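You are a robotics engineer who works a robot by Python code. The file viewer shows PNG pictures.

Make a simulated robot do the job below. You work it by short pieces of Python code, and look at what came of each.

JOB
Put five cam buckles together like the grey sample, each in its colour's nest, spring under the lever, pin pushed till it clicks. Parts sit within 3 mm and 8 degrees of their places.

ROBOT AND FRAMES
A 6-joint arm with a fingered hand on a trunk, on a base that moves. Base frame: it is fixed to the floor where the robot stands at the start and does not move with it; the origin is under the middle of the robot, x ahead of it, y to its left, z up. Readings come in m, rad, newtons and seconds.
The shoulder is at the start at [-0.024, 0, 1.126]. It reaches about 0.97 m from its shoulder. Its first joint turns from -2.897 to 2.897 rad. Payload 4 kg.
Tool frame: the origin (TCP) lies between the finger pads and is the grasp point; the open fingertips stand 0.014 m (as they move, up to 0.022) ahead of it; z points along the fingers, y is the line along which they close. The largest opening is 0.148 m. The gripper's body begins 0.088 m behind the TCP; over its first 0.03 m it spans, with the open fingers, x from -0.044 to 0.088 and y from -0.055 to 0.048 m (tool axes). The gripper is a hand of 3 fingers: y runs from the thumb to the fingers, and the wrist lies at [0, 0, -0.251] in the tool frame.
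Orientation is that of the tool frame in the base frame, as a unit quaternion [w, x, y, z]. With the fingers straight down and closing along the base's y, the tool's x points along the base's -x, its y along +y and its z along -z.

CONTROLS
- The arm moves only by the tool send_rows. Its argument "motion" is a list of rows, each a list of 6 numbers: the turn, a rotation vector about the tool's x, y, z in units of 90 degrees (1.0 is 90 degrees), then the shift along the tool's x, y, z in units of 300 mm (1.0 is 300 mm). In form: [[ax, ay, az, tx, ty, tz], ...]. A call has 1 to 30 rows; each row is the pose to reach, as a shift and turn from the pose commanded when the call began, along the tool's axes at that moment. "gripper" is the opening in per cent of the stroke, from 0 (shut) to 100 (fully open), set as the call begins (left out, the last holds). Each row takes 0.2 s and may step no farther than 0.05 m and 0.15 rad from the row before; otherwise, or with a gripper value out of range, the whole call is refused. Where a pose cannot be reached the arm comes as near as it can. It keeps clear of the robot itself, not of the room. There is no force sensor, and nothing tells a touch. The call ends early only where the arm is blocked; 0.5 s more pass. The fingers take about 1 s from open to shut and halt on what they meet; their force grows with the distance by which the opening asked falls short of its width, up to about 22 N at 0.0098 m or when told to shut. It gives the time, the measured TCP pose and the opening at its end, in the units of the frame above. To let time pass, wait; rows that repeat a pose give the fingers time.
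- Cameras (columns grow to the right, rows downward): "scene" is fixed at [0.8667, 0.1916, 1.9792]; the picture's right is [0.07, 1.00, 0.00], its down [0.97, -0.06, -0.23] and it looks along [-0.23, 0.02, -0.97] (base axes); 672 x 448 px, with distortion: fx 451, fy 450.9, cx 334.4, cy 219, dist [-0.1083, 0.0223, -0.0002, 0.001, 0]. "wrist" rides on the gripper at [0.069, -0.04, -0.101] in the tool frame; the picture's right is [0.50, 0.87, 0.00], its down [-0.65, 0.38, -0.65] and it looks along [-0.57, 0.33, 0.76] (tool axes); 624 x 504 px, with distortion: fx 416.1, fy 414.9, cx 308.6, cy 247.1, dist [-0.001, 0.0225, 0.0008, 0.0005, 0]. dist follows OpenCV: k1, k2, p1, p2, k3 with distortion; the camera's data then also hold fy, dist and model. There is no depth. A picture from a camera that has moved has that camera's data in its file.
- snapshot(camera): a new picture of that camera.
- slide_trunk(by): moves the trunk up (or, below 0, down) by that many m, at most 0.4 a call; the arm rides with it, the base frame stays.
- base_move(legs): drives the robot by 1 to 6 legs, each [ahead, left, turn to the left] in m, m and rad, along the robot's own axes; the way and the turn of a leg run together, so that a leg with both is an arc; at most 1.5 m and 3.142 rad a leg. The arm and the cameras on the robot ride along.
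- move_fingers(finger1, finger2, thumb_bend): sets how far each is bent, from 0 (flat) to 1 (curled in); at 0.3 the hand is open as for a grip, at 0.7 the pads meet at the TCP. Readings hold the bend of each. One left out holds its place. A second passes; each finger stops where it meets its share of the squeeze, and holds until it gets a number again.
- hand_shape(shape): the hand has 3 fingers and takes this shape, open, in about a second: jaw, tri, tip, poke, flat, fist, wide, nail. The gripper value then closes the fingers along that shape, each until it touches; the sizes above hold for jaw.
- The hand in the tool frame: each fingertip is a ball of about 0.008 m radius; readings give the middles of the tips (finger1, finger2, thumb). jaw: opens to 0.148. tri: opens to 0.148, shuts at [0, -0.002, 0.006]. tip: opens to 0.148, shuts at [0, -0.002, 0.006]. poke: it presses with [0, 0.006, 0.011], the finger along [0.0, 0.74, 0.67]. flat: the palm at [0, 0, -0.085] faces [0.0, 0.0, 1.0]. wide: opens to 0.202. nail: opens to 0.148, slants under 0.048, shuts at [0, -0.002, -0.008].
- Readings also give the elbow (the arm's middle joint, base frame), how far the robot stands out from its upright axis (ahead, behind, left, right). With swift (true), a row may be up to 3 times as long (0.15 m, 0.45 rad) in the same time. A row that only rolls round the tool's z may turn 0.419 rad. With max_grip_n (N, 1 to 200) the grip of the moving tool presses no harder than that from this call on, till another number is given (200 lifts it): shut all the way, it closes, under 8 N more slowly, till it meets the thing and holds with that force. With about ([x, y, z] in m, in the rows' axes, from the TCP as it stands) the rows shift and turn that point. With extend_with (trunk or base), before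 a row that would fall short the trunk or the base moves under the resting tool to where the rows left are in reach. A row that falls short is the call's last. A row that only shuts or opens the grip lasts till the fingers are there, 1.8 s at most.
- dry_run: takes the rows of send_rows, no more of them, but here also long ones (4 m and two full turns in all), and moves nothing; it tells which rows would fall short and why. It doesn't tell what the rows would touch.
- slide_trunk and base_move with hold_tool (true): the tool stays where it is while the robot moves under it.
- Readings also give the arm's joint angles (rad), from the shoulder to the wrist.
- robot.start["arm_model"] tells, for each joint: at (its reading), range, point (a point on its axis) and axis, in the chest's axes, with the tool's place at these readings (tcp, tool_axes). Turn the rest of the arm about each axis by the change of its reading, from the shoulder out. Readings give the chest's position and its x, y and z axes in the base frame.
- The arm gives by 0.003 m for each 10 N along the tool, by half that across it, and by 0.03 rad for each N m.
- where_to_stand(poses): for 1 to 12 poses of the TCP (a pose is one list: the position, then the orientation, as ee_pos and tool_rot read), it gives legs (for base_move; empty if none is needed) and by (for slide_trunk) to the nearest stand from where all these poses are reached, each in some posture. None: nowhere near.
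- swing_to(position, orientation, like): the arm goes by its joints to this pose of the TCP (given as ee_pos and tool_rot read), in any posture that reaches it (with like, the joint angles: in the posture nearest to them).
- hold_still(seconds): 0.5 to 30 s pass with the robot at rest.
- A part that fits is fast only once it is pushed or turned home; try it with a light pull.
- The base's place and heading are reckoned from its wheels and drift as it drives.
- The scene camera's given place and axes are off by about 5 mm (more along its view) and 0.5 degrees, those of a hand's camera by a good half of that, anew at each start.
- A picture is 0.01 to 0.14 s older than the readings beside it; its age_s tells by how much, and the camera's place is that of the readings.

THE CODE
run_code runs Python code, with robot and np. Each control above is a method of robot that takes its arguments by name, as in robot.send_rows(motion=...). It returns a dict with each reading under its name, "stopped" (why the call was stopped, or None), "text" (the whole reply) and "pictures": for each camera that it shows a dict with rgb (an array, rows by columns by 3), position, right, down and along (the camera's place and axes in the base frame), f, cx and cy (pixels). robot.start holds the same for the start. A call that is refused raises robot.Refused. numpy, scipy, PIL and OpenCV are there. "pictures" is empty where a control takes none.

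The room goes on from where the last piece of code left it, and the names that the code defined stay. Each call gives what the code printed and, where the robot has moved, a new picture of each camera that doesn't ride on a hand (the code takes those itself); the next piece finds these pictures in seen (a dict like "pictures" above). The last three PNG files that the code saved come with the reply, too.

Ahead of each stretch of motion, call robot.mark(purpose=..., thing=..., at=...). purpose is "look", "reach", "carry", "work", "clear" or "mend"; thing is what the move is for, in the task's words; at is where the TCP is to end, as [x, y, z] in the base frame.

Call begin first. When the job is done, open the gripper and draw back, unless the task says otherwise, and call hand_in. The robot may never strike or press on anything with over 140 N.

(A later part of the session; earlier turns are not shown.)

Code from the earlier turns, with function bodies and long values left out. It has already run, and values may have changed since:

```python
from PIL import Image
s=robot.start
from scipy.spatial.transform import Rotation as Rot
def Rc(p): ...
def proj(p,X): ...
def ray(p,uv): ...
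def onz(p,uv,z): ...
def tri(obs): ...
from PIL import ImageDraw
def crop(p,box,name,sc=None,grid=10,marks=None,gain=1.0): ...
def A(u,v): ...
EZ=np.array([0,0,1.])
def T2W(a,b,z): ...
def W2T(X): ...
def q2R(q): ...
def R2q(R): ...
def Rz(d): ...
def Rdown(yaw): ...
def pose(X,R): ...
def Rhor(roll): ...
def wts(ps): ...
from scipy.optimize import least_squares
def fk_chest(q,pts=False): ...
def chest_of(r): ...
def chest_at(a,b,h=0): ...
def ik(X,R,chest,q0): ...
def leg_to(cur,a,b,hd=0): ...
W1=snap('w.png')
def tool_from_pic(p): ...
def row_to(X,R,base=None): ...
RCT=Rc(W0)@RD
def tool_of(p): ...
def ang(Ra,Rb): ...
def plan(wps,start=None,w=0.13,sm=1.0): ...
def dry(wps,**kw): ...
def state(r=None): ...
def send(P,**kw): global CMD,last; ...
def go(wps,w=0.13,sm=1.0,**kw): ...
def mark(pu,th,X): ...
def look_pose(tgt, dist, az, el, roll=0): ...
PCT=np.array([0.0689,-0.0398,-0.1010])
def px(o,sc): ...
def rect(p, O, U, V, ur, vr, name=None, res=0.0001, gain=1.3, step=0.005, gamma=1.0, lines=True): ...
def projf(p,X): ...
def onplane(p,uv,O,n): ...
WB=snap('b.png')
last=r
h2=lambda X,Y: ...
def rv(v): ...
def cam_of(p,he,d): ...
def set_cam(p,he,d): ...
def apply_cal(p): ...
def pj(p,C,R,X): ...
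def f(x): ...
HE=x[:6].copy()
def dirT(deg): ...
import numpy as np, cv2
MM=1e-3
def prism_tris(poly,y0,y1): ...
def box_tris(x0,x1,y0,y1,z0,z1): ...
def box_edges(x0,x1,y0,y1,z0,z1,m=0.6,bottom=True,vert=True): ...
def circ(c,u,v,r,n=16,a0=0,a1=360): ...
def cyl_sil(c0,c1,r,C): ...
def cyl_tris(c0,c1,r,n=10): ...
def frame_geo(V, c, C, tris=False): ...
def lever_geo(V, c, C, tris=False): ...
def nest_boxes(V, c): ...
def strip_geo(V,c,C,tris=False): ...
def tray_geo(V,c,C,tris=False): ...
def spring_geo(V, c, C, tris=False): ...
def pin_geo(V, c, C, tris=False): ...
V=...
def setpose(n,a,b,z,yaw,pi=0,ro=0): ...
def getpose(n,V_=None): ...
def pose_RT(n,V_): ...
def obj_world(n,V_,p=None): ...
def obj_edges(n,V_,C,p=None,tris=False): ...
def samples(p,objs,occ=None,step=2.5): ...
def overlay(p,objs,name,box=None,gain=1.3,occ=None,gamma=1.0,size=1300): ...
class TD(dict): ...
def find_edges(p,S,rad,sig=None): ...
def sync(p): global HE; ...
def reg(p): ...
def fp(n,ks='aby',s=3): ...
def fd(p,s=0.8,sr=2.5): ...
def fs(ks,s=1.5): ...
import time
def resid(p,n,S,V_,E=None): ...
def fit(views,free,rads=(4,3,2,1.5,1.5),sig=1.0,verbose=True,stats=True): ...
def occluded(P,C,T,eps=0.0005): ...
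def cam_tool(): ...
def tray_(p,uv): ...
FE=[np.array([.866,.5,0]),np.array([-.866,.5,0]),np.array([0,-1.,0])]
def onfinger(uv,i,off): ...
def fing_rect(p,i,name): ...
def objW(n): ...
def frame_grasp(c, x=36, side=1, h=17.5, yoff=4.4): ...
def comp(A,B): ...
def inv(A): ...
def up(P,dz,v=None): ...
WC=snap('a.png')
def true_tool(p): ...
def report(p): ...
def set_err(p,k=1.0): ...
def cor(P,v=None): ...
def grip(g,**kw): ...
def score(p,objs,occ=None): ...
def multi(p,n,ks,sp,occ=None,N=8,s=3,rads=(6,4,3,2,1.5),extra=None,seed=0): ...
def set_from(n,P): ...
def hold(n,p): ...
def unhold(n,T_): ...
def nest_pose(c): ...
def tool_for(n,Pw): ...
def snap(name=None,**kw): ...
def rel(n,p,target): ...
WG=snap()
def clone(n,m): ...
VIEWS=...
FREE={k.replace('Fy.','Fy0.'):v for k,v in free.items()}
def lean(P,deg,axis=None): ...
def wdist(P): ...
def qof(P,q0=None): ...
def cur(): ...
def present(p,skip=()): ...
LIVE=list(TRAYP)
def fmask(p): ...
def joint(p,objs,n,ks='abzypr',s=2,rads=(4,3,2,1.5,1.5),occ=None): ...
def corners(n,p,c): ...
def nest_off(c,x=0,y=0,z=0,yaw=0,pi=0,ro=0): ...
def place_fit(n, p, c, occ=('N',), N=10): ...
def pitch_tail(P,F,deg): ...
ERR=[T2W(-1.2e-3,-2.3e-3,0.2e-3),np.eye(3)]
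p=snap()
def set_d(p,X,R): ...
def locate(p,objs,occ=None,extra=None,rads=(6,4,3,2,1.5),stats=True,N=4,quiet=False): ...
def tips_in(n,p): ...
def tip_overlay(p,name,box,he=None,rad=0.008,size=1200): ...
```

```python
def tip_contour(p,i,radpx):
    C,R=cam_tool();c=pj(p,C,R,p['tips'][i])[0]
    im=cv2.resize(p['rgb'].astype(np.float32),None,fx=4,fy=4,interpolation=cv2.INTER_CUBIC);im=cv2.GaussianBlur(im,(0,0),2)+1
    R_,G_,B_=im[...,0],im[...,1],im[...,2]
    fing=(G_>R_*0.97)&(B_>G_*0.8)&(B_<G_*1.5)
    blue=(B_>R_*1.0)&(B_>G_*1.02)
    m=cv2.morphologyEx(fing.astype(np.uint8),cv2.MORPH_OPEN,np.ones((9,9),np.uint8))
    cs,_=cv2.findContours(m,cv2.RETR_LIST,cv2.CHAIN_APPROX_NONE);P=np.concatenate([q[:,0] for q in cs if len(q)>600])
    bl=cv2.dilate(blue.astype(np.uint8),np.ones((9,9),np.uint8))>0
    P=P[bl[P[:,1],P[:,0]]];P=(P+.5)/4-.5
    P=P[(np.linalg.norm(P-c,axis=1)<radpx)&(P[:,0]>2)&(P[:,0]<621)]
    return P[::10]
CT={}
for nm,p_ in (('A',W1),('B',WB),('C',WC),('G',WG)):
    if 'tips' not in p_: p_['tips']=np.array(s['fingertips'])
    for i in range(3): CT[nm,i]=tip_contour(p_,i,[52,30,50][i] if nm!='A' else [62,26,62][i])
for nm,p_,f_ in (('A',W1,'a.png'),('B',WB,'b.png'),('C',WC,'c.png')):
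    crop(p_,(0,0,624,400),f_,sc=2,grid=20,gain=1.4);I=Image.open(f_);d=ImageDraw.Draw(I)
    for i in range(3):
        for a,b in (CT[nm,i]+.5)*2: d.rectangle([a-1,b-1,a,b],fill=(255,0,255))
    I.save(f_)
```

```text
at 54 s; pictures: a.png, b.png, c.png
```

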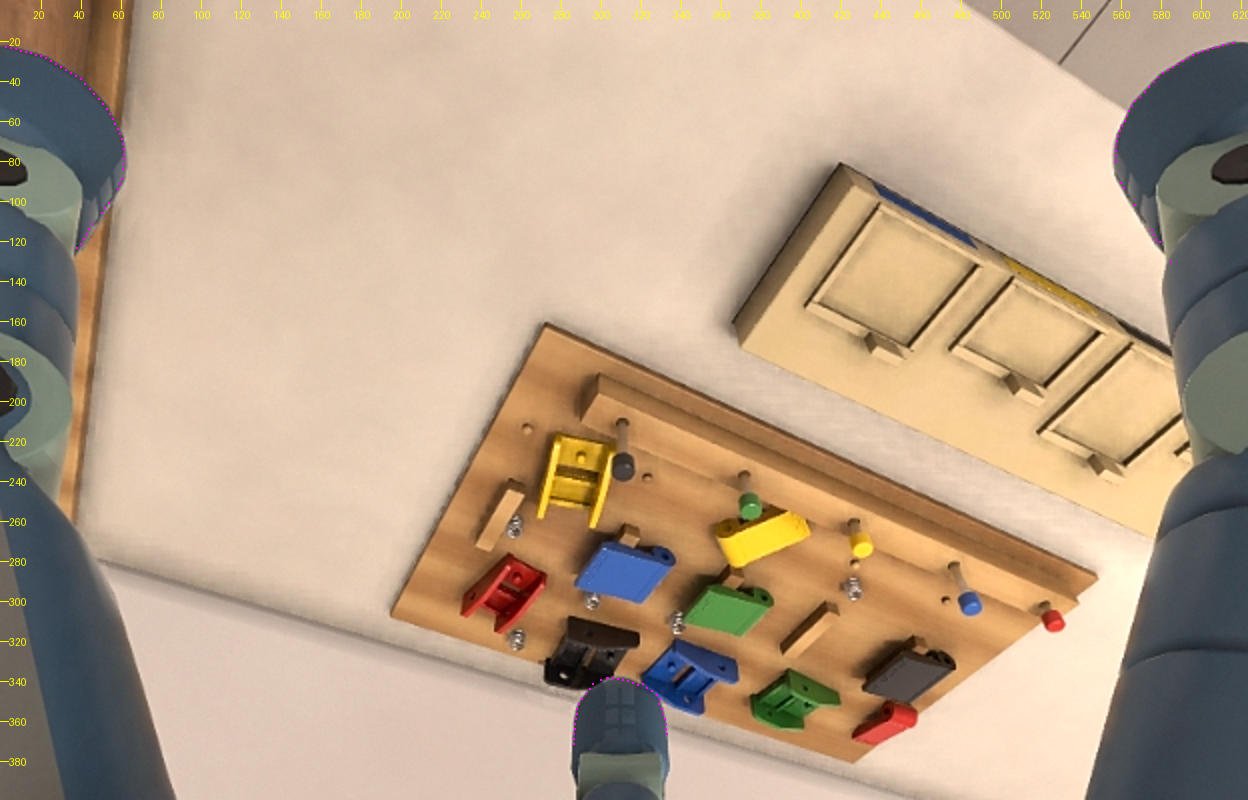

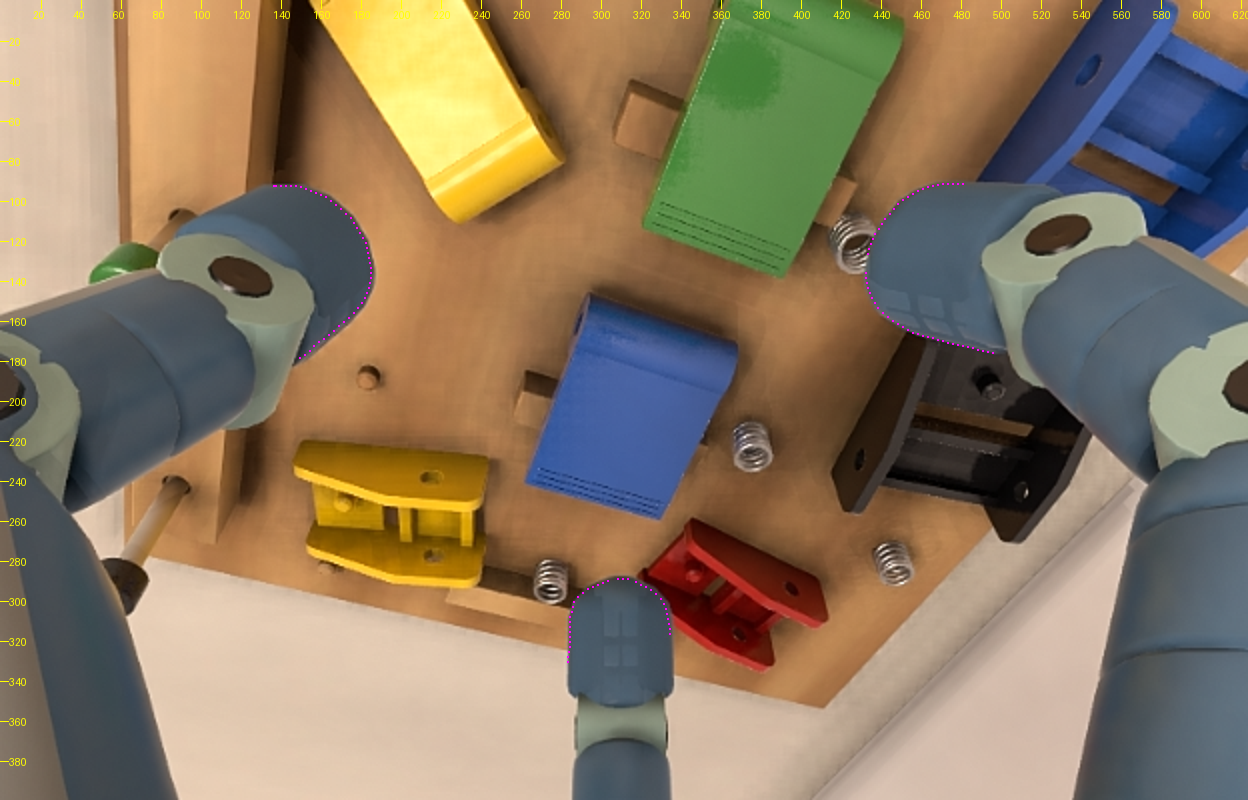

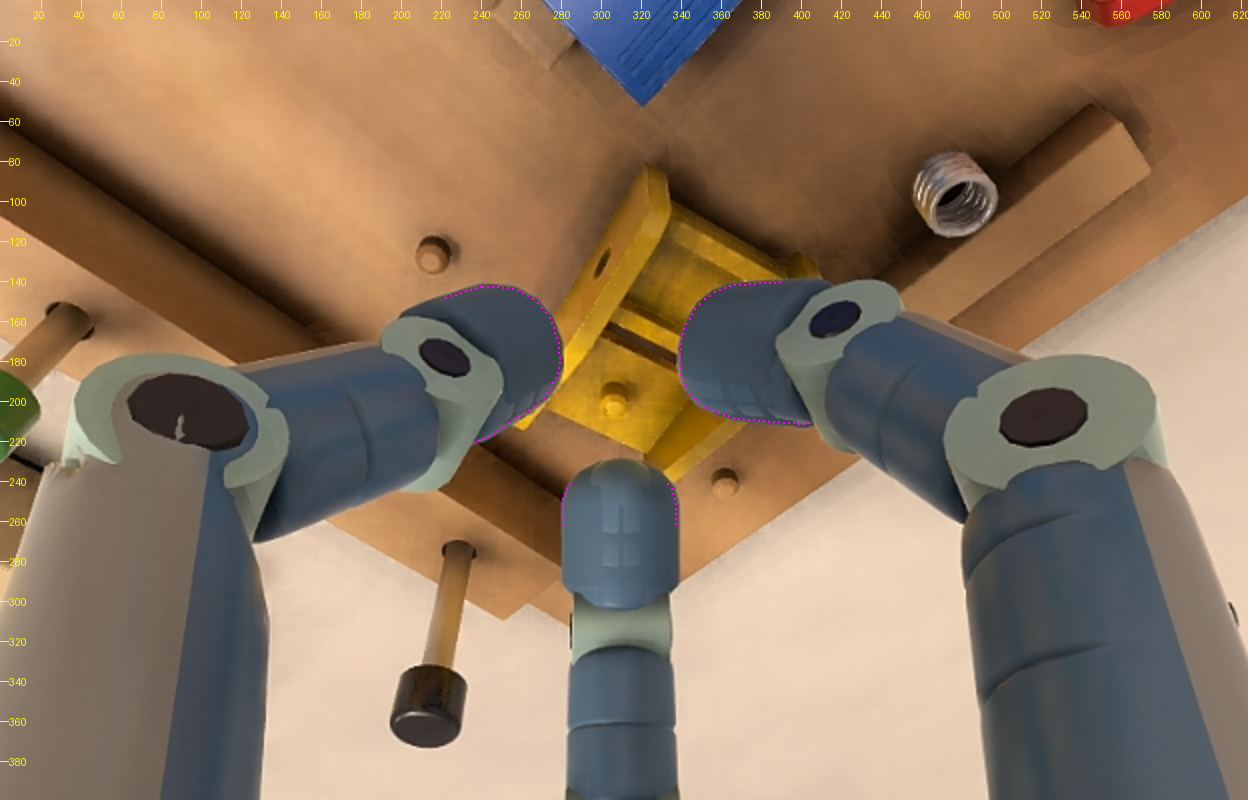

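```python
from scipy.spatial import ConvexHull
def tip_pts(i,r,z,th,a,b,c,du,dv,ex=2.0,n=(40,14)):
    e=FE[i];t=np.cross(EZ,e);u=-np.sin(th)*e+np.cos(th)*EZ;v=-np.cos(th)*e-np.sin(th)*EZ
    c0=e*r+EZ*z+u*du+v*dv
    ph=np.linspace(0,2*np.pi,n[0],endpoint=False);la=np.linspace(0,np.pi/2,n[1])
    sp=lambda x,e_:np.sign(x)*np.abs(x)**(2/e_)
    ring=a*sp(np.cos(ph),ex)[:,None]*t+b*sp(np.sin(ph),ex)[:,None]*v
    P=(c0+np.cos(la)[:,None,None]*ring[None]+c*np.sin(la)[:,None,None]*u).reshape(-1,3)
    return np.r_[P,c0+ring-u*16]
RR={'A':82,'B':48.7,'C':19.1,'G':17.6}
def fres(x,pr=False):
    a,b,c,du,dv,at,bt,ct,dut,dvt,ex,hx,hy,hz=x[:14];th=x[14:].reshape(2,3)
    C=(PCT+HE[:3])/MM+[hx,hy,hz];R=rv(HE[3:])@RCT;out=[]
    for (nm,i),Q in CT.items():
        k={'A':0,'B':1,'C':2,'G':2}[nm]
        P=tip_pts(i,RR[nm],6,np.radians(th[int(i==2),k]+(nm=='G')*0.7),*((at,bt,ct,dut,dvt) if i==2 else (a,b,c,du,dv)),ex)
        h=ConvexHull(pj(WB,C,R,P)).equations;d=(Q@h[:,:2].T+h[:,2]).max(1);out.append(d/0.7)
        if pr: print(nm,i,len(d),d.mean().round(2),d.std().round(2))
    out.append(np.array([hx/.5,hy/.5,hz/1.5,(at-a)/.5,(bt-b)/.5,(ct-c)/.5,(dut-du)/1,(dvt-dv)/1]))
    out.append((th.ravel()-[-10,32,48,-14,12,29])/5)
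    return np.concatenate(out)
o=least_squares(fres,np.r_[10,9,9,0,-1,10,9,9,0,-1,2.2,0,0,0,-10,32,48,-14,12,29],loss='soft_l1',diff_step=None,x_scale=1,max_nfev=40)
TIP=o.x;print(TIP.round(2));fres(TIP,True)
for i,k in ((0,0),(0,1),(0,2),(2,0),(2,1),(2,2)):
    r=[82,48.7,19.1][k];P=tip_pts(i,r,6,np.radians(TIP[14:].reshape(2,3)[int(i==2),k]),*(TIP[5:10] if i==2 else TIP[:5]),TIP[10])
    rad=P@FE[i];j=rad.argmin();m=P[:,2].argmax()
    print(i,r,'innermost r',rad[j].round(1),'at z',(P[j,2]-TIP[13]).round(1),'| lowest z',(P[m,2]-TIP[13]).round(1),'at r',rad[m].round(1))
```

```text
[ 9.88  9.94  7.39 -0.74 -1.57 10.01  9.82  7.29 -0.99 -1.82  2.   -1.36  0.32 -2.13 -7.06 29.69 48.22 -8.58 15.54 30.03]
A 0 41 0.02 0.81
A 1 34 -0.07 0.66
A 2 46 0.33 0.49
B 0 55 0.23 0.59
B 1 37 -0.36 0.43
B 2 47 -0.21 0.42
C 0 59 0.04 0.65
C 1 18 0.11 0.3
C 2 53 -0.08 0.55
G 0 56 -0.04 0.45
G 1 25 -0.0 0.3
G 2 43 0.03 0.64
0 82 innermost r 71.6 at z -7.4 | lowest z 14.6 at r 83.2
0 48.7 innermost r 41.1 at z 5.9 | lowest z 16.3 at r 52.3
0 19.1 innermost r 12.1 at z 6.5 | lowest z 17.7 at r 23.0
2 82 innermost r 71.6 at z -7.5 | lowest z 14.2 at r 82.4
2 48.7 innermost r 41.1 at z 6.8 | lowest z 15.2 at r 52.2
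2 19.1 innermost r 11.9 at z 5.8 | lowest z 16.2 at r 23.0
at 54 s; pictures: none, as the robot has not moved
```

```python
PK=p
def ren(views,m): return [(v[0],[m.get(n,n) for n in v[1]])+tuple(v[2:]) for v in views]
def refree(m):
    for k in list(FREE):
        for a,b in m.items():
            if k.startswith(a+'.'): FREE[b+k[len(a):]]=FREE.pop(k)
VIEWS=ren(VIEWS[:-1],{'Fb':'Fb0','Fk':'Fk0'})+VIEWS[-1:];refree({'Fb':'Fb0','Fk':'Fk0'})
FREE.update(fp('Fb','abzy'));FREE['he.2']=(-0.7,0.3)
for v in VIEWS: FREE.update(fd(v[0],0.9,2.0))
dz=V['he.2']+0.6;V['he.2']=-0.6
for k in list(V):
    if k.endswith('.z') and k[:-2]+'.on' not in V: V[k]+=(-dz if k[:-2]+'.held' in V else dz)
t0=time.time();fit(VIEWS,FREE,rads=(2,1.5,1.5),stats=False);print(time.time()-t0)
locate(PK,[n for n in LIVE if n!='Fk']+['T'],['Fk'])
multi(PK,'Fk','abzypr',.5,['T'],N=6);print(tips_in('Fk',PK)+[29,0,0])
```

```text
Fb a=603.37(0.30) b=-100.32(0.33) z=891.35(0.48) y=90.20(0.15)
Fb0 a=950.26(0.37) b=-14.68(0.44) y=87.82(0.15)
Fg a=941.26(0.42) b=81.75(0.45) y=-98.50(0.19)
Fk0 a=962.62(0.36) b=-95.12(0.45) y=-83.85(0.12)
Fr a=926.30(0.37) b=-182.73(0.42) y=-12.72(0.17)
Fy a=594.99(0.31) b=-15.10(0.32) z=891.39(0.45) y=90.50(0.14)
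Fy0 a=806.83(0.33) b=-182.64(0.33) y=12.87(0.13)
Fy1 a=809.10(0.34) b=-183.02(0.33) y=12.03(0.13)
Fy2 a=-2.30(0.34) b=12.16(0.33) z=21.15(0.36) y=-2.26(0.12) p=5.08(0.24) r=-176.17(0.14)
Lb a=863.33(0.32) b=-98.69(0.37) y=89.06(0.15) p=0.14(0.60) z=8.28(0.17)
Lg a=864.39(0.33) b=-14.29(0.37) y=89.32(0.12) p=0.32(0.57) z=8.19(0.14)
Lk a=865.89(0.50) b=153.69(0.44) y=89.46(0.29) p=0.00(0.62) z=8.94(0.31)
Lr a=915.48(0.64) b=168.21(0.51) y=182.64(0.36) p=-18.56(0.67) z=9.43(0.42)
Ly a=808.89(0.31) b=-63.32(0.33) y=-40.20(0.17) p=-16.72(0.62) z=8.61(0.16)
N a=573.14(0.31) b=-148.87(0.33) y=90.38(0.07) z=891.44(0.39)
Pb a=748.14(0.39) b=71.49(0.34) z=931.09(0.59) p=-1.85(0.76) r=-0.18(0.39)
Pg a=746.80(0.31) b=-97.01(0.30) z=924.68(0.41) p=-0.16(0.47) r=0.15(0.25)
Pk a=745.64(0.33) b=-181.22(0.31) z=936.88(0.40) p=-0.10(0.22) r=0.10(0.17)
Pr a=749.21(0.46) b=155.13(0.45) z=912.36(0.59) p=-1.18(1.05) r=0.07(1.18)
Py a=747.54(0.32) b=-12.53(0.31) z=916.70(0.41) p=-0.59(0.61) r=-0.54(0.46)
S1 a=866.09(0.36) b=-200.66(0.39)
S2 a=906.27(0.36) b=-121.67(0.44)
S3 a=899.59(0.44) b=-51.41(0.44)
S4 a=810.57(0.40) b=41.27(0.39)
S5 a=975.11(0.43) b=-150.62(0.52)
T a=720.05(0.36) b=-242.06(0.32) y=89.31(0.08) z=869.29(0.41)
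d0 0=0.66(0.53) 1=-0.03(0.45) 2=-0.29(0.41) 3=2.33(0.85) 4=-0.88(0.86) 5=0.83(0.69)
d1 0=-0.10(0.41) 1=-0.11(0.42) 2=0.31(0.29) 3=1.10(0.83) 4=0.02(0.78) 5=-2.19(0.66)
d10 0=0.05(0.32) 1=-0.18(0.36) 2=0.31(0.27) 3=-1.17(0.84) 4=0.10(0.82) 5=1.23(0.69)
d11 0=0.80(0.35) 1=0.37(0.39) 2=0.23(0.30) 3=0.76(1.24) 4=-0.55(0.91) 5=0.34(0.80)
d19 0=-0.84(0.34) 1=-0.95(0.35) 2=-0.32(0.29) 3=-0.66(1.05) 4=0.33(1.14) 5=0.17(0.91)
d3 0=-0.39(0.59) 1=1.06(0.52) 2=-0.22(0.31) 3=-0.68(1.48) 4=1.29(1.34) 5=-0.12(1.08)
d4 0=0.19(0.38) 1=-0.30(0.38) 2=-0.45(0.30) 3=-1.97(0.92) 4=-1.24(0.85) 5=0.84(0.72)
d5 0=0.70(0.32) 1=-0.83(0.34) 2=-0.25(0.29) 3=-0.51(0.86) 4=-0.25(0.88) 5=1.44(0.69)
d6 0=-0.02(0.42) 1=0.78(0.42) 2=0.78(0.28) 3=0.11(1.19) 4=-0.37(1.27) 5=-0.08(0.92)
d7 0=1.09(0.42) 1=-0.54(0.42) 2=-0.70(0.28) 3=-0.33(1.11) 4=0.56(1.11) 5=-1.45(0.87)
d8 0=-1.07(0.32) 1=0.65(0.35) 2=-0.42(0.27) 3=-0.54(0.83) 4=-0.28(0.77) 5=0.68(0.68)
d9 0=-0.64(0.32) 1=0.52(0.35) 2=0.85(0.27) 3=0.46(0.84) 4=0.68(0.77) 5=-1.62(0.68)
he 0=-1.78(0.33) 1=0.51(0.35) 2=-0.65(0.29) 3=5.98(0.66) 4=-2.68(1.08) 5=-3.06(1.10)
wb=52.10(0.08) wy=38.01(0.06) wk=58.00(0.08) wr=32.95(0.08) wg=46.17(0.08) tL=439.42(0.38) tW=280.66(0.28) rx0=37.06(0.38) rx1=419.86(0.37) ry0=12.92(0.10) ry1=36.84(0.11) rH=21.66(0.07) bx=30.90(0.10) by0=111.38(0.14) by1=169.23(0.18) phr=6.49(0.03) nxb=48.77(0.09) nxy=133.07(0.13) nxk=217.38(0.19) nxr=301.79(0.28) nxg=385.94(0.34) sW=99.23(0.13) sL=522.21(0.54) fL=58.09(0.10) fH=22.98(0.07) ft=3.97(0.03) fh0=12.98(0.11) fx1=29.89(0.24) fhx=42.06(0.08) fhz=12.94(0.09) fhr=3.11(0.06) fhr2=3.42(0.09) fp0=1.97(0.08) fp1=23.88(0.09) fpz=3.17(0.08) fr0=8.06(0.03) fr1=11.98(0.03) frz=7.77(0.08) fpx=12.66(0.17) fpr=2.82(0.12) lgap=1.14(0.07) lR=8.90(0.07) lL=47.85(0.16) lt1=13.97(0.45) lt0=9.34(0.46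) lt2=8.17(0.15) lu=3.35(0.26) lk=38.36(0.68) lbr=2.93(0.12) nL=59.55(0.06) ngap=1.80(0.07) ny=3.03(0.05) nh=4.13(0.04) nt=3.71(0.02) ntn=2.29(0.04) ntf=5.71(0.05) nb0=4.23(0.12) nb1=21.68(0.12) nbo=0.11(0.12) nbh=20.19(0.17) lbw=31.34(0.08) lb0=-24.57(0.18) lb1=-7.72(0.16) tH=6.00(1.00) bp=84.28(0.08) bw=5.85(0.03) bH=11.20(0.07) sr=4.63(0.05) sh=11.59(0.19) phh=10.32(0.09) pr=2.95(0.03)
17.333720684051514
21:Fr n184 in0.97 r0.24; 21:Lg n27 in0.48 r0.55; 21:Lb n104 in0.83 r0.25; 21:S1 n18 in0.83 r0.28; 21:S2 n11 in0.45 r0.59; 21:S3 n29 in0.59 r0.52; 21:S5 n2 in1.00 r0.28; 21:T n64 in0.69 r0.34;
d21 0=-1.64(0.04) 1=0.35(0.09) 2=-1.66(0.12) 3=2.14(0.95) 4=0.02(0.85) 5=-0.66(0.48)
loc scores [0.73, 0.57, 0.55, 0.48]
true-cmd mm [-0.55 -2.08  1.83] rot(table axes) mrad [ 1.3 -0.2 -0.6] | true-cam [-1.51  0.72 -1.66] | true-read [-0.13 -1.75  0.93]
Fk scores [np.float64(0.75), np.float64(0.75), np.float64(0.75), np.float64(0.75), np.float64(0.75), np.float64(0.69)] -> [963.3  -95.07   0.09 -83.64   0.57   0.2 ]
[[ 16.7 -18.   13.3]
 [ 38.1 -14.8  15.3]
 [ 21.8 -36.   12.8]]
at 54 s; pictures: none, as the robot has not moved
```

```python
here=cur();F=objW('Fk')
G=(here[0]+EZ*0.0026+F[1][:,0]*0.0003+F[1][:,1]*(-0.0005),here[1])
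mark('mend','black buckle frame',G[0])
send([here,here,here,G,G],gripper=10)
grip(0,max_grip_n=12)
p=snap()
locate(p,[n for n in LIVE if n!='Fk']+['T'],['Fk'])
multi(p,'Fk','abzypr',1.0,['T'],N=12);print(tips_in('Fk',p)+[29,0,0])
overlay(p,['Fk'],'a.png',(210,90,470,330),gain=1.8,gamma=0.7,size=900)
```

```text
t 55.8 T [ 0.9392 -0.0909  0.8896] err mm [-0.6 -1.7 -0. ] rot err 0.0019 gap 0.0155 bend [0.65, 0.66, 0.66] q [0.014, 1.065, 0.0, 0.749, -0.119, 1.093, -0.113] stop None
t 56.7 T [ 0.9393 -0.0909  0.8894] err mm [-0.5 -1.7 -0.2] rot err 0.0019 gap 0.0063 bend [0.7, 0.68, 0.67] q [0.014, 1.065, 0.0, 0.749, -0.119, 1.093, -0.113] stop None
[[0.0065, 0.0038, 0.0064], [-0.0084, 0.0064, 0.006], [-0.0003, -0.0131, 0.0062]]
pic 22 6 tool [ 0.9394 -0.0902  0.8905]
22:Fr n179 in0.95 r0.23; 22:Lg n20 in0.30 r0.66; 22:Lb n108 in0.91 r0.25; 22:S1 n18 in0.89 r0.28; 22:S2 n16 in0.44 r0.49; 22:S3 n27 in0.48 r0.55; 22:T n67 in0.67 r0.27;
d22 0=0.31(0.04) 1=-0.95(0.09) 2=0.16(0.12) 3=1.02(0.95) 4=-0.93(0.87) 5=0.52(0.50)
loc scores [0.74, 0.74, 0.74, 0.7]
true-cmd mm [-0.32 -2.04  1.07] rot(table axes) mrad [1.2 0.8 0.2] | true-cam [ 0.08 -1.    0.16] | true-read [ 0.15 -0.33  1.27]
Fk scores [np.float64(0.31), np.float64(0.24), np.float64(0.24), np.float64(0.23), np.float64(0.22), np.float64(0.22), np.float64(0.21), np.float64(0.21), np.float64(0.2), np.float64(0.2), np.float64(0.19), np.float64(0.19)] -> [962.09 -92.15   1.73 -79.78   0.35  -0.73]
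[[ 18.6 -17.5  12.6]
 [ 33.5 -16.1  15.1]
 [ 24.2 -34.8  11.9]]
at 57 s; pictures: scene, a.png
```

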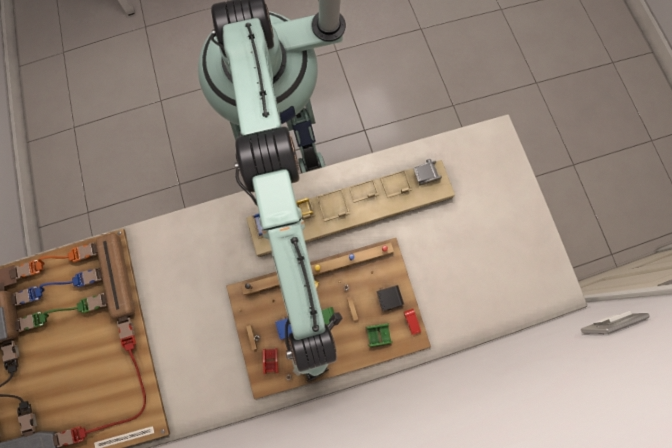

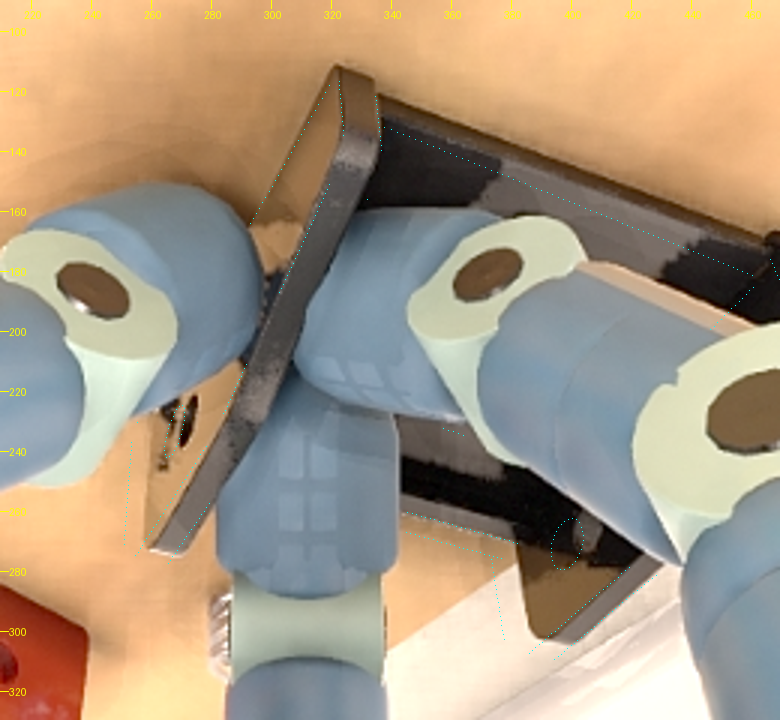

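```python
setpose('Fk',962,-91,0,-76)
multi(p,'Fk','aby',[1.5,1.5,2],['T'],N=16,s=8,rads=(9,6,4,3,2))
multi(p,'Fk','abzypr',.6,['T'],N=8,rads=(4,3,2,1.5));print(tips_in('Fk',p)+[29,0,0])
overlay(p,['Fk'],'a.png',(210,90,490,330),gain=1.8,gamma=0.7,size=900)
```

```text
Fk scores [np.float64(0.74), np.float64(0.74), np.float64(0.74), np.float64(0.74), np.float64(0.73), np.float64(0.69), np.float64(0.52), np.float64(0.48), np.float64(0.41), np.float64(0.4), np.float64(0.39), np.float64(0.36), np.float64(0.32), np.float64(0.3), np.float64(0.28), np.float64(0.22)] -> [963.03 -90.62   0.   -77.18   0.     0.  ]
Fk scores [np.float64(0.77), np.float64(0.77), np.float64(0.77), np.float64(0.76), np.float64(0.76), np.float64(0.66), np.float64(0.65), np.float64(0.4)] -> [962.86 -90.32   0.28 -77.16   0.71   0.05]
[[ 19.4 -18.   14.2]
 [ 34.3 -17.3  16.8]
 [ 24.1 -35.5  13.8]]
at 57 s; pictures: a.png
```

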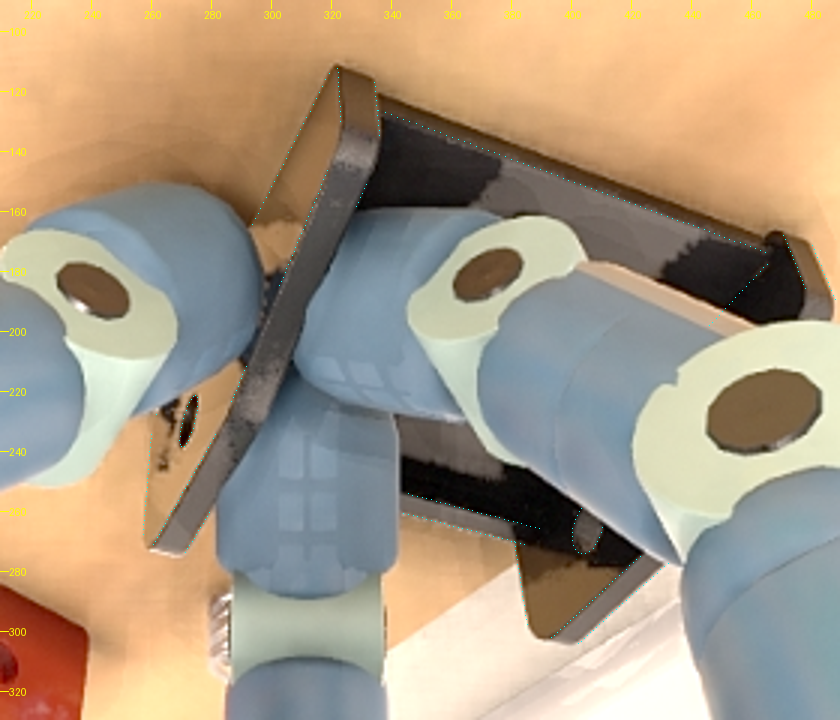

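```python
hold('Fk',p);print(getpose('Fk'))
ERR=[T2W(-1.9e-3,-1.2e-3,0.0e-3),np.eye(3)]
Tn=tool_for('Fk',nest_pose('k'));pre=tool_for('Fk',nest_off('k',0,3.5,11,0,0,0))
print(W2T(Tn[0]),qof(Tn,[-.3,.3,0,2.2,0,.5,-2.6]),qof(pre,[-.3,.3,0,2.2,0,.5,-2.6]),qof(up(pre,.05),[-.3,.3,0,2.2,0,.5,-2.6]))
for pi in (-5,5):
    print(pi,qof(tool_for('Fk',nest_off('k',0,0,0,0,pi,0)),[-.3,.3,0,2.2,0,.5,-2.6]))
for ro in (-5,5):
    print(ro,qof(tool_for('Fk',nest_off('k',0,0,0,0,0,ro)),[-.3,.3,0,2.2,0,.5,-2.6]))
```

```text
[  1.1579  21.4305  23.0684 173.3726  -8.1653 175.9148]
[0.6277 0.0643 0.9125] (array([-0.19,  0.39,  0.  ,  2.07,  0.16,  0.62, -3.  ]), np.float64(0.0078)) (array([-0.19,  0.36,  0.  ,  2.08,  0.16,  0.64, -3.  ]), np.float64(0.0071)) (array([-0.18,  0.25,  0.  ,  2.05,  0.16,  0.77, -3.  ]), np.float64(0.0039))
-5 (array([-0.18,  0.39,  0.  ,  2.07,  0.19,  0.63, -3.  ]), np.float64(0.024))
5 (array([-0.22,  0.39,  0.  ,  2.06,  0.06,  0.63, -2.9 ]), np.float64(0.0))
-5 (array([-0.2 ,  0.34,  0.  ,  2.15,  0.16,  0.5 , -3.  ]), np.float64(0.0084))
5 (array([-0.18,  0.43,  0.  ,  1.99,  0.16,  0.74, -3.  ]), np.float64(0.0069))
at 57 s; pictures: none, as the robot has not moved
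```

```python
pre=tool_for('Fk',nest_off('k',-0.5,4,12,0,4,0))
here=cur()
def slerpR(Ra,Rb,t): return Ra@rv(Rot.from_matrix(Ra.T@Rb).as_rotvec()*t)
Rm=Rdown(0)
wps=[up(here,0.025,0.015),(here[0]+T2W(-0.03,0.005,0.075),here[1],0.03),(T2W(0.78,-0.02,0.99),Rm),cor((pre[0]+T2W(0.01,0,0.055),pre[1]),0.035),cor(up(pre,0.022),0.025),cor(pre,0.012)]
r=dry(wps,w=0.14)
if 'every row' in r['text']:
    mark('carry','black buckle frame',Tn[0])
    go(wps,w=0.14)
    p=snap();print(last['fingertips'])
    setpose('Fk',3,21.5,23,171,-4,176)
    multi(p,'Fk','abzypr',[1.5,1,1,2,2.5,3],None,N=20,s=6,rads=(9,6,4,3,2,1.5))
    locate(p,['N','T','Fy','Fb'],['Fk'])
    rel('Fk',p,nest_pose('k'));corners('Fk',p,'k')
    overlay(p,['Fk','N'],'a.png',(160,20,560,400),gain=1.4,gamma=0.8,size=1200)
```

```text
30 every row is in reach
fingertips at the last pose, as now bent (base frame): [[0.589, 0.203, 0.917], [0.585, 0.217, 0.918], [0.605, 0.211, 0.916]]
t 63.1 T [0.6244 0.0658 0.9242] err mm [-1.1 -0.7 -0.6] rot err 0.005 gap 0.0061 bend [0.71, 0.71, 0.68] q [-0.211, 0.354, 0.0, 2.075, 0.091, 0.641, -2.934] stop None
pic 23 6 tool [0.6248 0.0654 0.9241]
[[0.0048, 0.0033, 0.0054], [-0.0065, 0.0054, 0.0039], [0.0003, -0.0116, 0.0048]]
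Fk scores [np.float64(0.62), np.float64(0.53), np.float64(0.52), np.float64(0.52), np.float64(0.39), np.float64(0.38), np.float64(0.38), np.float64(0.38), np.float64(0.38), np.float64(0.35), np.float64(0.35), np.float64(0.33), np.float64(0.29), np.float64(0.29), np.float64(0.28), np.float64(0.28), np.float64(0.23), np.float64(0.23), np.float64(0.2), np.float64(0.19)] -> [  1.93  22.35  22.37 174.57  -6.31 176.26]
23:N n907 in0.78 r0.31; 23:T n23 in0.83 r0.34; 23:Fy n201 in0.93 r0.30;
d23 0=-1.32(0.05) 1=0.85(0.02) 2=0.60(0.06) 3=-1.50(0.92) 4=1.43(0.43) 5=0.79(0.36)
loc scores [0.7, 0.69, 0.63, 0.47]
true-cmd mm [-1.87  0.14 -0.1 ] rot(table axes) mrad [-4.  -2.3 -1.7] | true-cam [-1.09  1.13  0.6 ] | true-read [-0.75  0.81  0.48]
Fk vs place: xyz mm [ 0.09  4.87 12.56] yaw,pitch,roll [-1.42  2.46  0.29]
corners (nest half size 29.78 x 29.90): [(-28.2, 34.6, 14.0), (-29.6, -23.4, 13.7), (29.8, 33.1, 11.5), (28.3, -24.8, 11.2)]
at 63 s; pictures: scene, a.png
```

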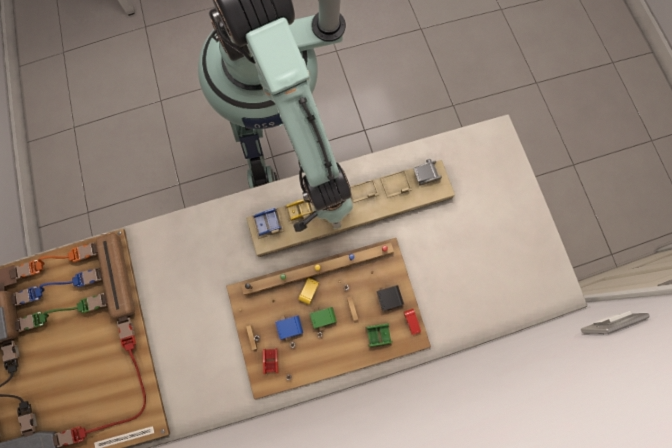

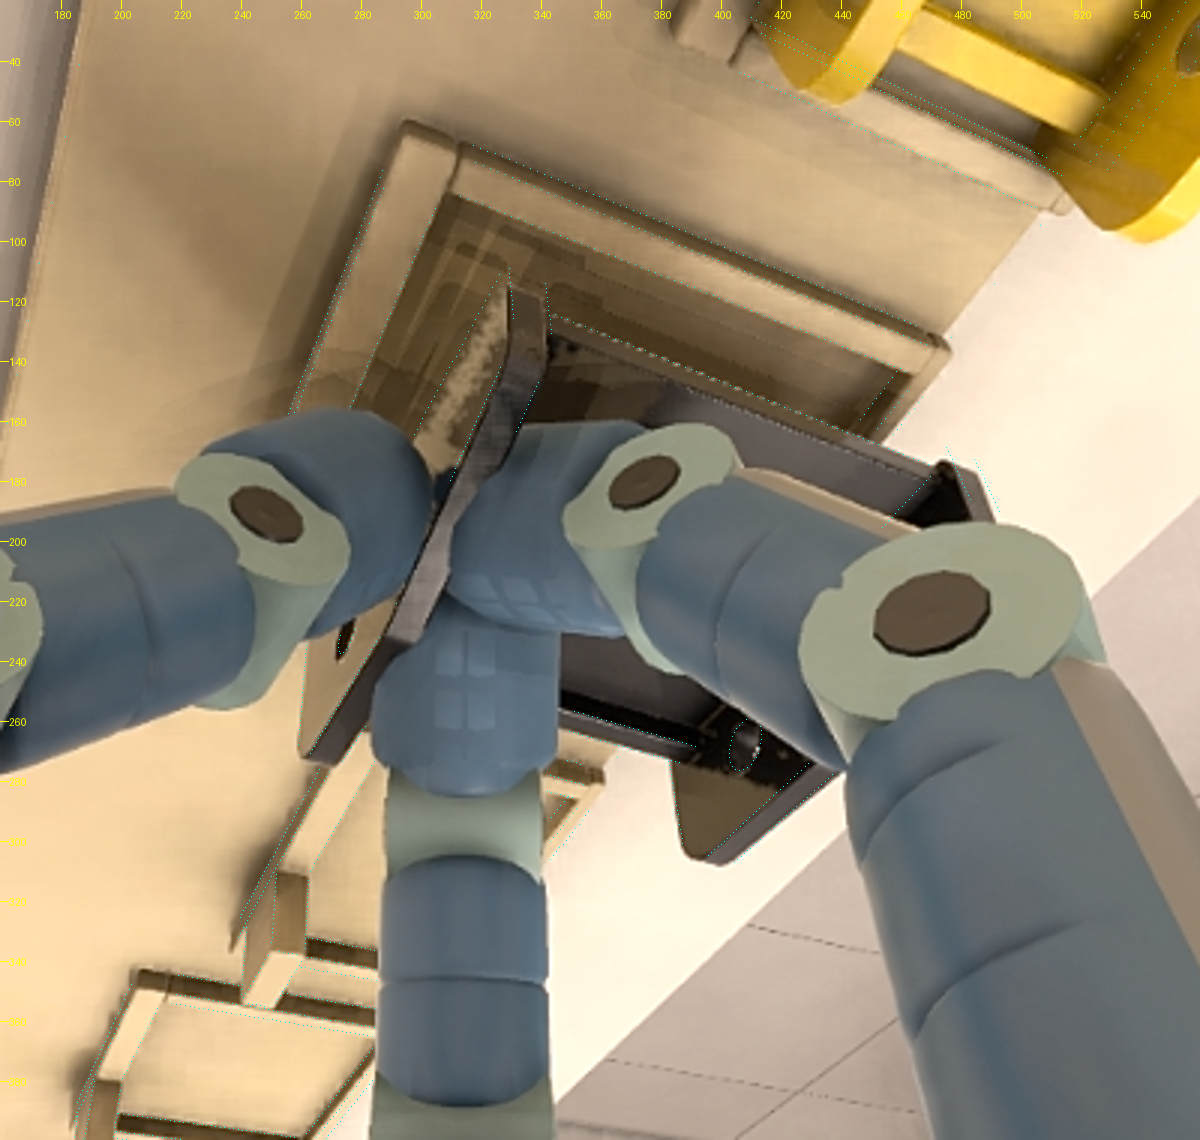

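```python
for sd_ in (5,6): multi(p,'Fk','abzypr',[.6,.6,1,.7,1.5,1.5],None,N=16,s=6,rads=(5,3,2,1.5),seed=sd_)
rel('Fk',p,nest_pose('k'));corners('Fk',p,'k');print(tips_in('Fk',p)+[29,0,0])
overlay(p,['Fk'],'a.png',(240,90,520,330),gain=1.4,gamma=0.7,size=1200)
for pi in (0,1,2,3): print(pi,qof(tool_for('Fk',nest_off('k',0,0,0,0,pi,0)),[-.3,.3,0,2.2,0,.5,-2.6]))
```

```text
Fk scores [np.float64(0.76), np.float64(0.71), np.float64(0.7), np.float64(0.7), np.float64(0.66), np.float64(0.66), np.float64(0.66), np.float64(0.65), np.float64(0.64), np.float64(0.64), np.float64(0.61), np.float64(0.54), np.float64(0.53), np.float64(0.51), np.float64(0.49), np.float64(0.41)] -> [  1.55  22.64  21.79 174.24  -9.68 176.79]
Fk scores [np.float64(0.77), np.float64(0.76), np.float64(0.76), np.float64(0.75), np.float64(0.74), np.float64(0.73), np.float64(0.73), np.float64(0.73), np.float64(0.72), np.float64(0.69), np.float64(0.68), np.float64(0.63), np.float64(0.5), np.float64(0.47), np.float64(0.46), np.float64(0.46)] -> [  1.57  22.64  21.77 174.24  -9.72 176.81]
Fk vs place: xyz mm [ 0.45  5.07 13.2 ] yaw,pitch,roll [-0.86  5.84  0.84]
corners (nest half size 29.78 x 29.90): [(-27.9, 34.5, 16.6), (-28.9, -23.5, 15.7), (29.8, 33.6, 10.7), (28.8, -24.4, 9.8)]
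[[ 21.2 -19.7  14.2]
 [ 32.2 -19.   17.7]
 [ 24.  -35.1  14.4]]
0 (array([-0.19,  0.38,  0.  ,  2.08,  0.16,  0.6 , -3.  ]), np.float64(0.014))
1 (array([-0.19,  0.38,  0.  ,  2.08,  0.15,  0.6 , -3.  ]), np.float64(0.0107))
2 (array([-0.2 ,  0.38,  0.  ,  2.08,  0.15,  0.6 , -3.  ]), np.float64(0.0075))
3 (array([-0.2 ,  0.38,  0.  ,  2.08,  0.14,  0.6 , -3.  ]), np.float64(0.0043))
at 63 s; pictures: a.png
```

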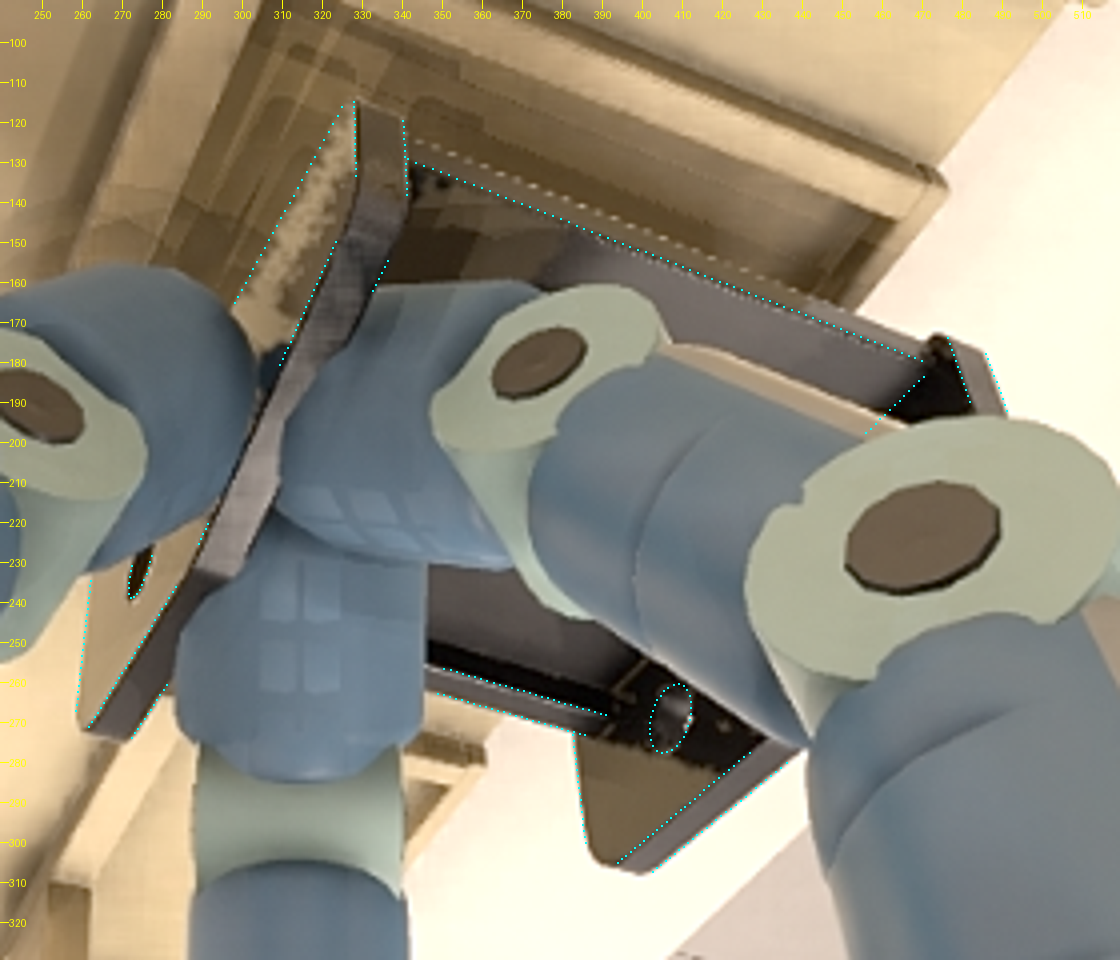

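```python
def finger_pts(tips,n=(24,8)):
    out=[]
    for i,T_ in enumerate(np.array(tips)/MM):
        r=T_@FE[i];th=np.radians(np.interp(r,[5,19.1,48.7,82],[36,30,15.5,-8.6] if i==2 else [56,48.2,29.7,-7]))
        P=tip_pts(i,r,T_[2],th,*(TIP[5:10] if i==2 else TIP[:5]),2.0,n)
        ring=P[:n[0]];u=-np.sin(th)*FE[i]+np.cos(th)*EZ
        P=np.concatenate([P]+[ring-u*k for k in (3,6,9,12,19,22,25)])
        out.append(P+(T_-FE[i]*r-EZ*T_[2])+[0.6,0,0])
    return out
def box_sd(P,b):
    lo=np.array(b[0::2]);hi=np.array(b[1::2]);q=np.maximum(lo-P,P-hi)
    return np.linalg.norm(np.maximum(q,0),axis=1)+np.minimum(q.max(1),0)
def nest_clear(Tool,tips,c):
    D=comp(inv(objW('N')),Tool)
    return [[round(float(box_sd(P@D[1].T+D[0]/MM,b).min()),1) for b in nest_boxes(V,c)] for P in finger_pts(tips)]
for a in [(-1.5,1.8,6.3,0,4.6,3),(-.2,0,5.9,0,4.6,3),(-.1,0,2.3,0,4.6,0),(-1.0,0,2.3,0,4.6,0),(0,0,0,0,0,0)]:
    T_=tool_for('Fk',nest_off('k',*a));print(a,nest_clear(T_,last['fingertips'],'k')[2],qof(T_,[-.3,.3,0,2.2,0,.5,-2.6]))
print(nest_clear(true_tool(p),last['fingertips'],'k')[2])
```

```text
(-1.5, 1.8, 6.3, 0, 4.6, 3) [59.2, 6.5, 18.9, 30.1, 0.8] (array([-0.19,  0.39,  0.  ,  2.03,  0.13,  0.68, -2.99]), np.float64(0.0))
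(-0.2, 0, 5.9, 0, 4.6, 3) [60.8, 6.6, 20.2, 29.2, 0.1] (array([-0.2 ,  0.4 ,  0.  ,  2.03,  0.13,  0.68, -2.98]), np.float64(0.0))
(-0.1, 0, 2.3, 0, 4.6, 0) [59.6, 4.9, 19.5, 28.1, -0.5] (array([-0.2 ,  0.38,  0.  ,  2.08,  0.12,  0.6 , -2.99]), np.float64(0.0))
(-1.0, 0, 2.3, 0, 4.6, 0) [59.6, 4.9, 18.7, 28.9, 0.2] (array([-0.2 ,  0.38,  0.  ,  2.08,  0.12,  0.6 , -2.99]), np.float64(0.0))
(0, 0, 0, 0, 0, 0) [59.0, 2.2, 17.1, 28.3, 0.5] (array([-0.19,  0.38,  0.  ,  2.08,  0.16,  0.6 , -3.  ]), np.float64(0.014))
[58.1, 14.8, 25.0, 32.3, 2.2]
at 63 s; pictures: none, as the robot has not moved
```

```python
set_err(p);ERR[1]=np.eye(3)
W_=[cor(tool_for('Fk',nest_off('k',*a)),v) for a,v in [((-1.5,2.2,9.5,0,4.6,2.5),0.003),((-1.5,1.6,6.3,0,4.6,3),0.002),((-1.0,0,5.9,0,4.6,3),0.001),((-0.8,0,2.4,0,4.6,0),0.0015)]]
go(W_,w=0.03,sm=0.4)
p=snap()
locate(p,['N','T','Fy','Fb'],['Fk'],stats=False)
for sd_ in (5,6): multi(p,'Fk','abzypr',[.6,.6,1,.7,1.5,1.5],['N'],N=10,s=6,rads=(5,3,2,1.5),seed=sd_)
rel('Fk',p,nest_pose('k'));corners('Fk',p,'k')
overlay(p,['Fk','N'],'a.png',(240,70,520,330),gain=1.4,gamma=0.7,size=900)
```

```text
t 65.2 T [0.6296 0.0651 0.9119] err mm [-0.8 -0.  -2.4] rot err 0.0077 gap 0.006 bend [0.71, 0.71, 0.68] q [-0.199, 0.377, 0.0, 2.077, 0.117, 0.599, -2.986] stop None
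pic 24 6 tool [0.6304 0.0647 0.9142]
loc scores [0.67, 0.66, 0.66, 0.58]
true-cmd mm [-1.48  0.31 -0.13] rot(table axes) mrad [-6.3 -4.6 -0.7] | true-cam [-1.47  0.8  -0.04] | true-read [-0.72  0.35  2.24]
Fk scores [np.float64(0.75), np.float64(0.72), np.float64(0.7), np.float64(0.7), np.float64(0.69), np.float64(0.58), np.float64(0.57), np.float64(0.54), np.float64(0.54), np.float64(0.45)] -> [  2.11  22.64  21.22 173.5  -10.4  177.42]
Fk scores [np.float64(0.75), np.float64(0.74), np.float64(0.7), np.float64(0.69), np.float64(0.68), np.float64(0.65), np.float64(0.64), np.float64(0.52), np.float64(0.5), np.float64(0.5)] -> [  2.1   22.67  21.26 173.45 -10.4  177.47]
Fk vs place: xyz mm [-1.31 -0.43  2.71] yaw,pitch,roll [0.75 5.6  0.33]
corners (nest half size 29.78 x 29.90): [(-30.5, 28.2, 5.7), (-29.8, -29.8, 5.4), (27.2, 28.9, 0.1), (27.9, -29.1, -0.3)]
at 65 s; pictures: scene, a.png
```

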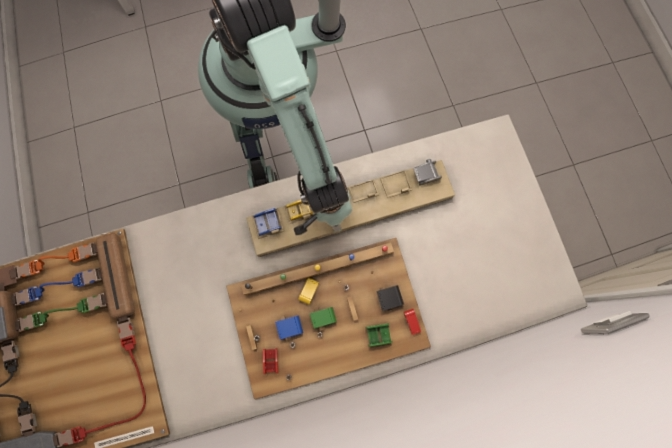

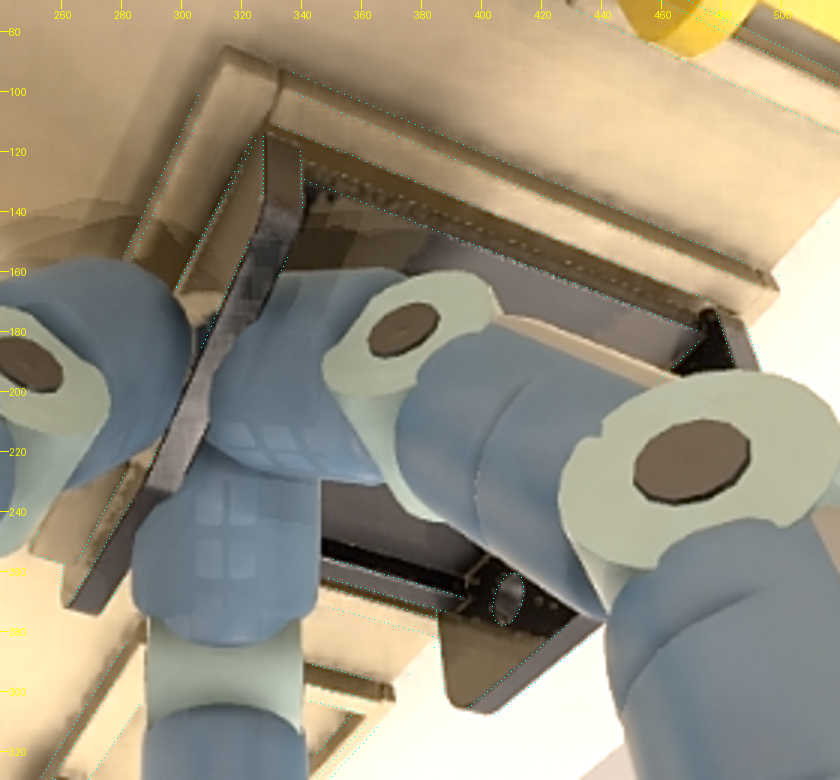

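```python
set_err(p);ERR[1]=np.eye(3)
for pi in (3.5,4,4.5,5): print(pi,qof(tool_for('Fk',nest_off('k',0,0,2.5,-0.2,pi,0)),[-.3,.3,0,2.2,0,.5,-2.6]))
W_=[cor(tool_for('Fk',nest_off('k',*a)),v) for a,v in [((-0.6,-0.1,3.7,0,5.6,0),0.001),((0.5,0.1,3.6,-0.2,5.2,0),0.001),((0.5,0.1,2.3,-0.2,4.6,0),0.001)]]
go(W_,w=0.02,sm=0)
p=snap()
locate(p,['N','T','Fy','Fb'],['Fk'],stats=False)
for sd_ in (5,6): multi(p,'Fk','abzypr',[.6,.6,1,.7,1.5,1.5],['N'],N=8,s=6,rads=(5,3,2,1.5),seed=sd_)
rel('Fk',p,nest_pose('k'));corners('Fk',p,'k')
```

```text
3.5 (array([-0.19,  0.37,  0.  ,  2.09,  0.16,  0.59, -3.  ]), np.float64(0.0034))
4 (array([-0.19,  0.37,  0.  ,  2.09,  0.15,  0.59, -3.  ]), np.float64(0.0017))
4.5 (array([-0.19,  0.37,  0.  ,  2.09,  0.15,  0.59, -3.  ]), np.float64(0.0001))
5 (array([-0.2 ,  0.37,  0.  ,  2.09,  0.13,  0.59, -2.98]), np.float64(0.0))
t 66.3 T [0.6292 0.066  0.9116] err mm [-0.5 -0.3 -2.3] rot err 0.0034 gap 0.006 bend [0.71, 0.71, 0.68] q [-0.194, 0.375, 0.0, 2.087, 0.145, 0.585, -3.002] stop None
pic 25 6 tool [0.6284 0.0641 0.9135]
loc scores [0.65, 0.65, 0.39, 0.37]
true-cmd mm [-1.58 -0.26 -0.63] rot(table axes) mrad [-4.8 -0.2  0.8] | true-cam [-0.26  1.92 -0.14] | true-read [-1.09  0.03  1.72]
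Fk scores [np.float64(0.74), np.float64(0.73), np.float64(0.72), np.float64(0.72), np.float64(0.6), np.float64(0.58), np.float64(0.44), np.float64(0.44)] -> [  1.87  22.67  21.   173.31  -8.9  177.65]
Fk scores [np.float64(0.74), np.float64(0.74), np.float64(0.74), np.float64(0.74), np.float64(0.7), np.float64(0.58), np.float64(0.5), np.float64(0.44)] -> [  1.8   22.75  21.1  173.28  -8.69 177.79]
Fk vs place: xyz mm [0.11 0.24 1.97] yaw,pitch,roll [-0.06  3.16  0.28]
corners (nest half size 29.78 x 29.90): [(-28.8, 29.3, 3.7), (-28.9, -28.7, 3.4), (29.1, 29.2, 0.5), (29.0, -28.8, 0.2)]
at 66 s; pictures: scene
```

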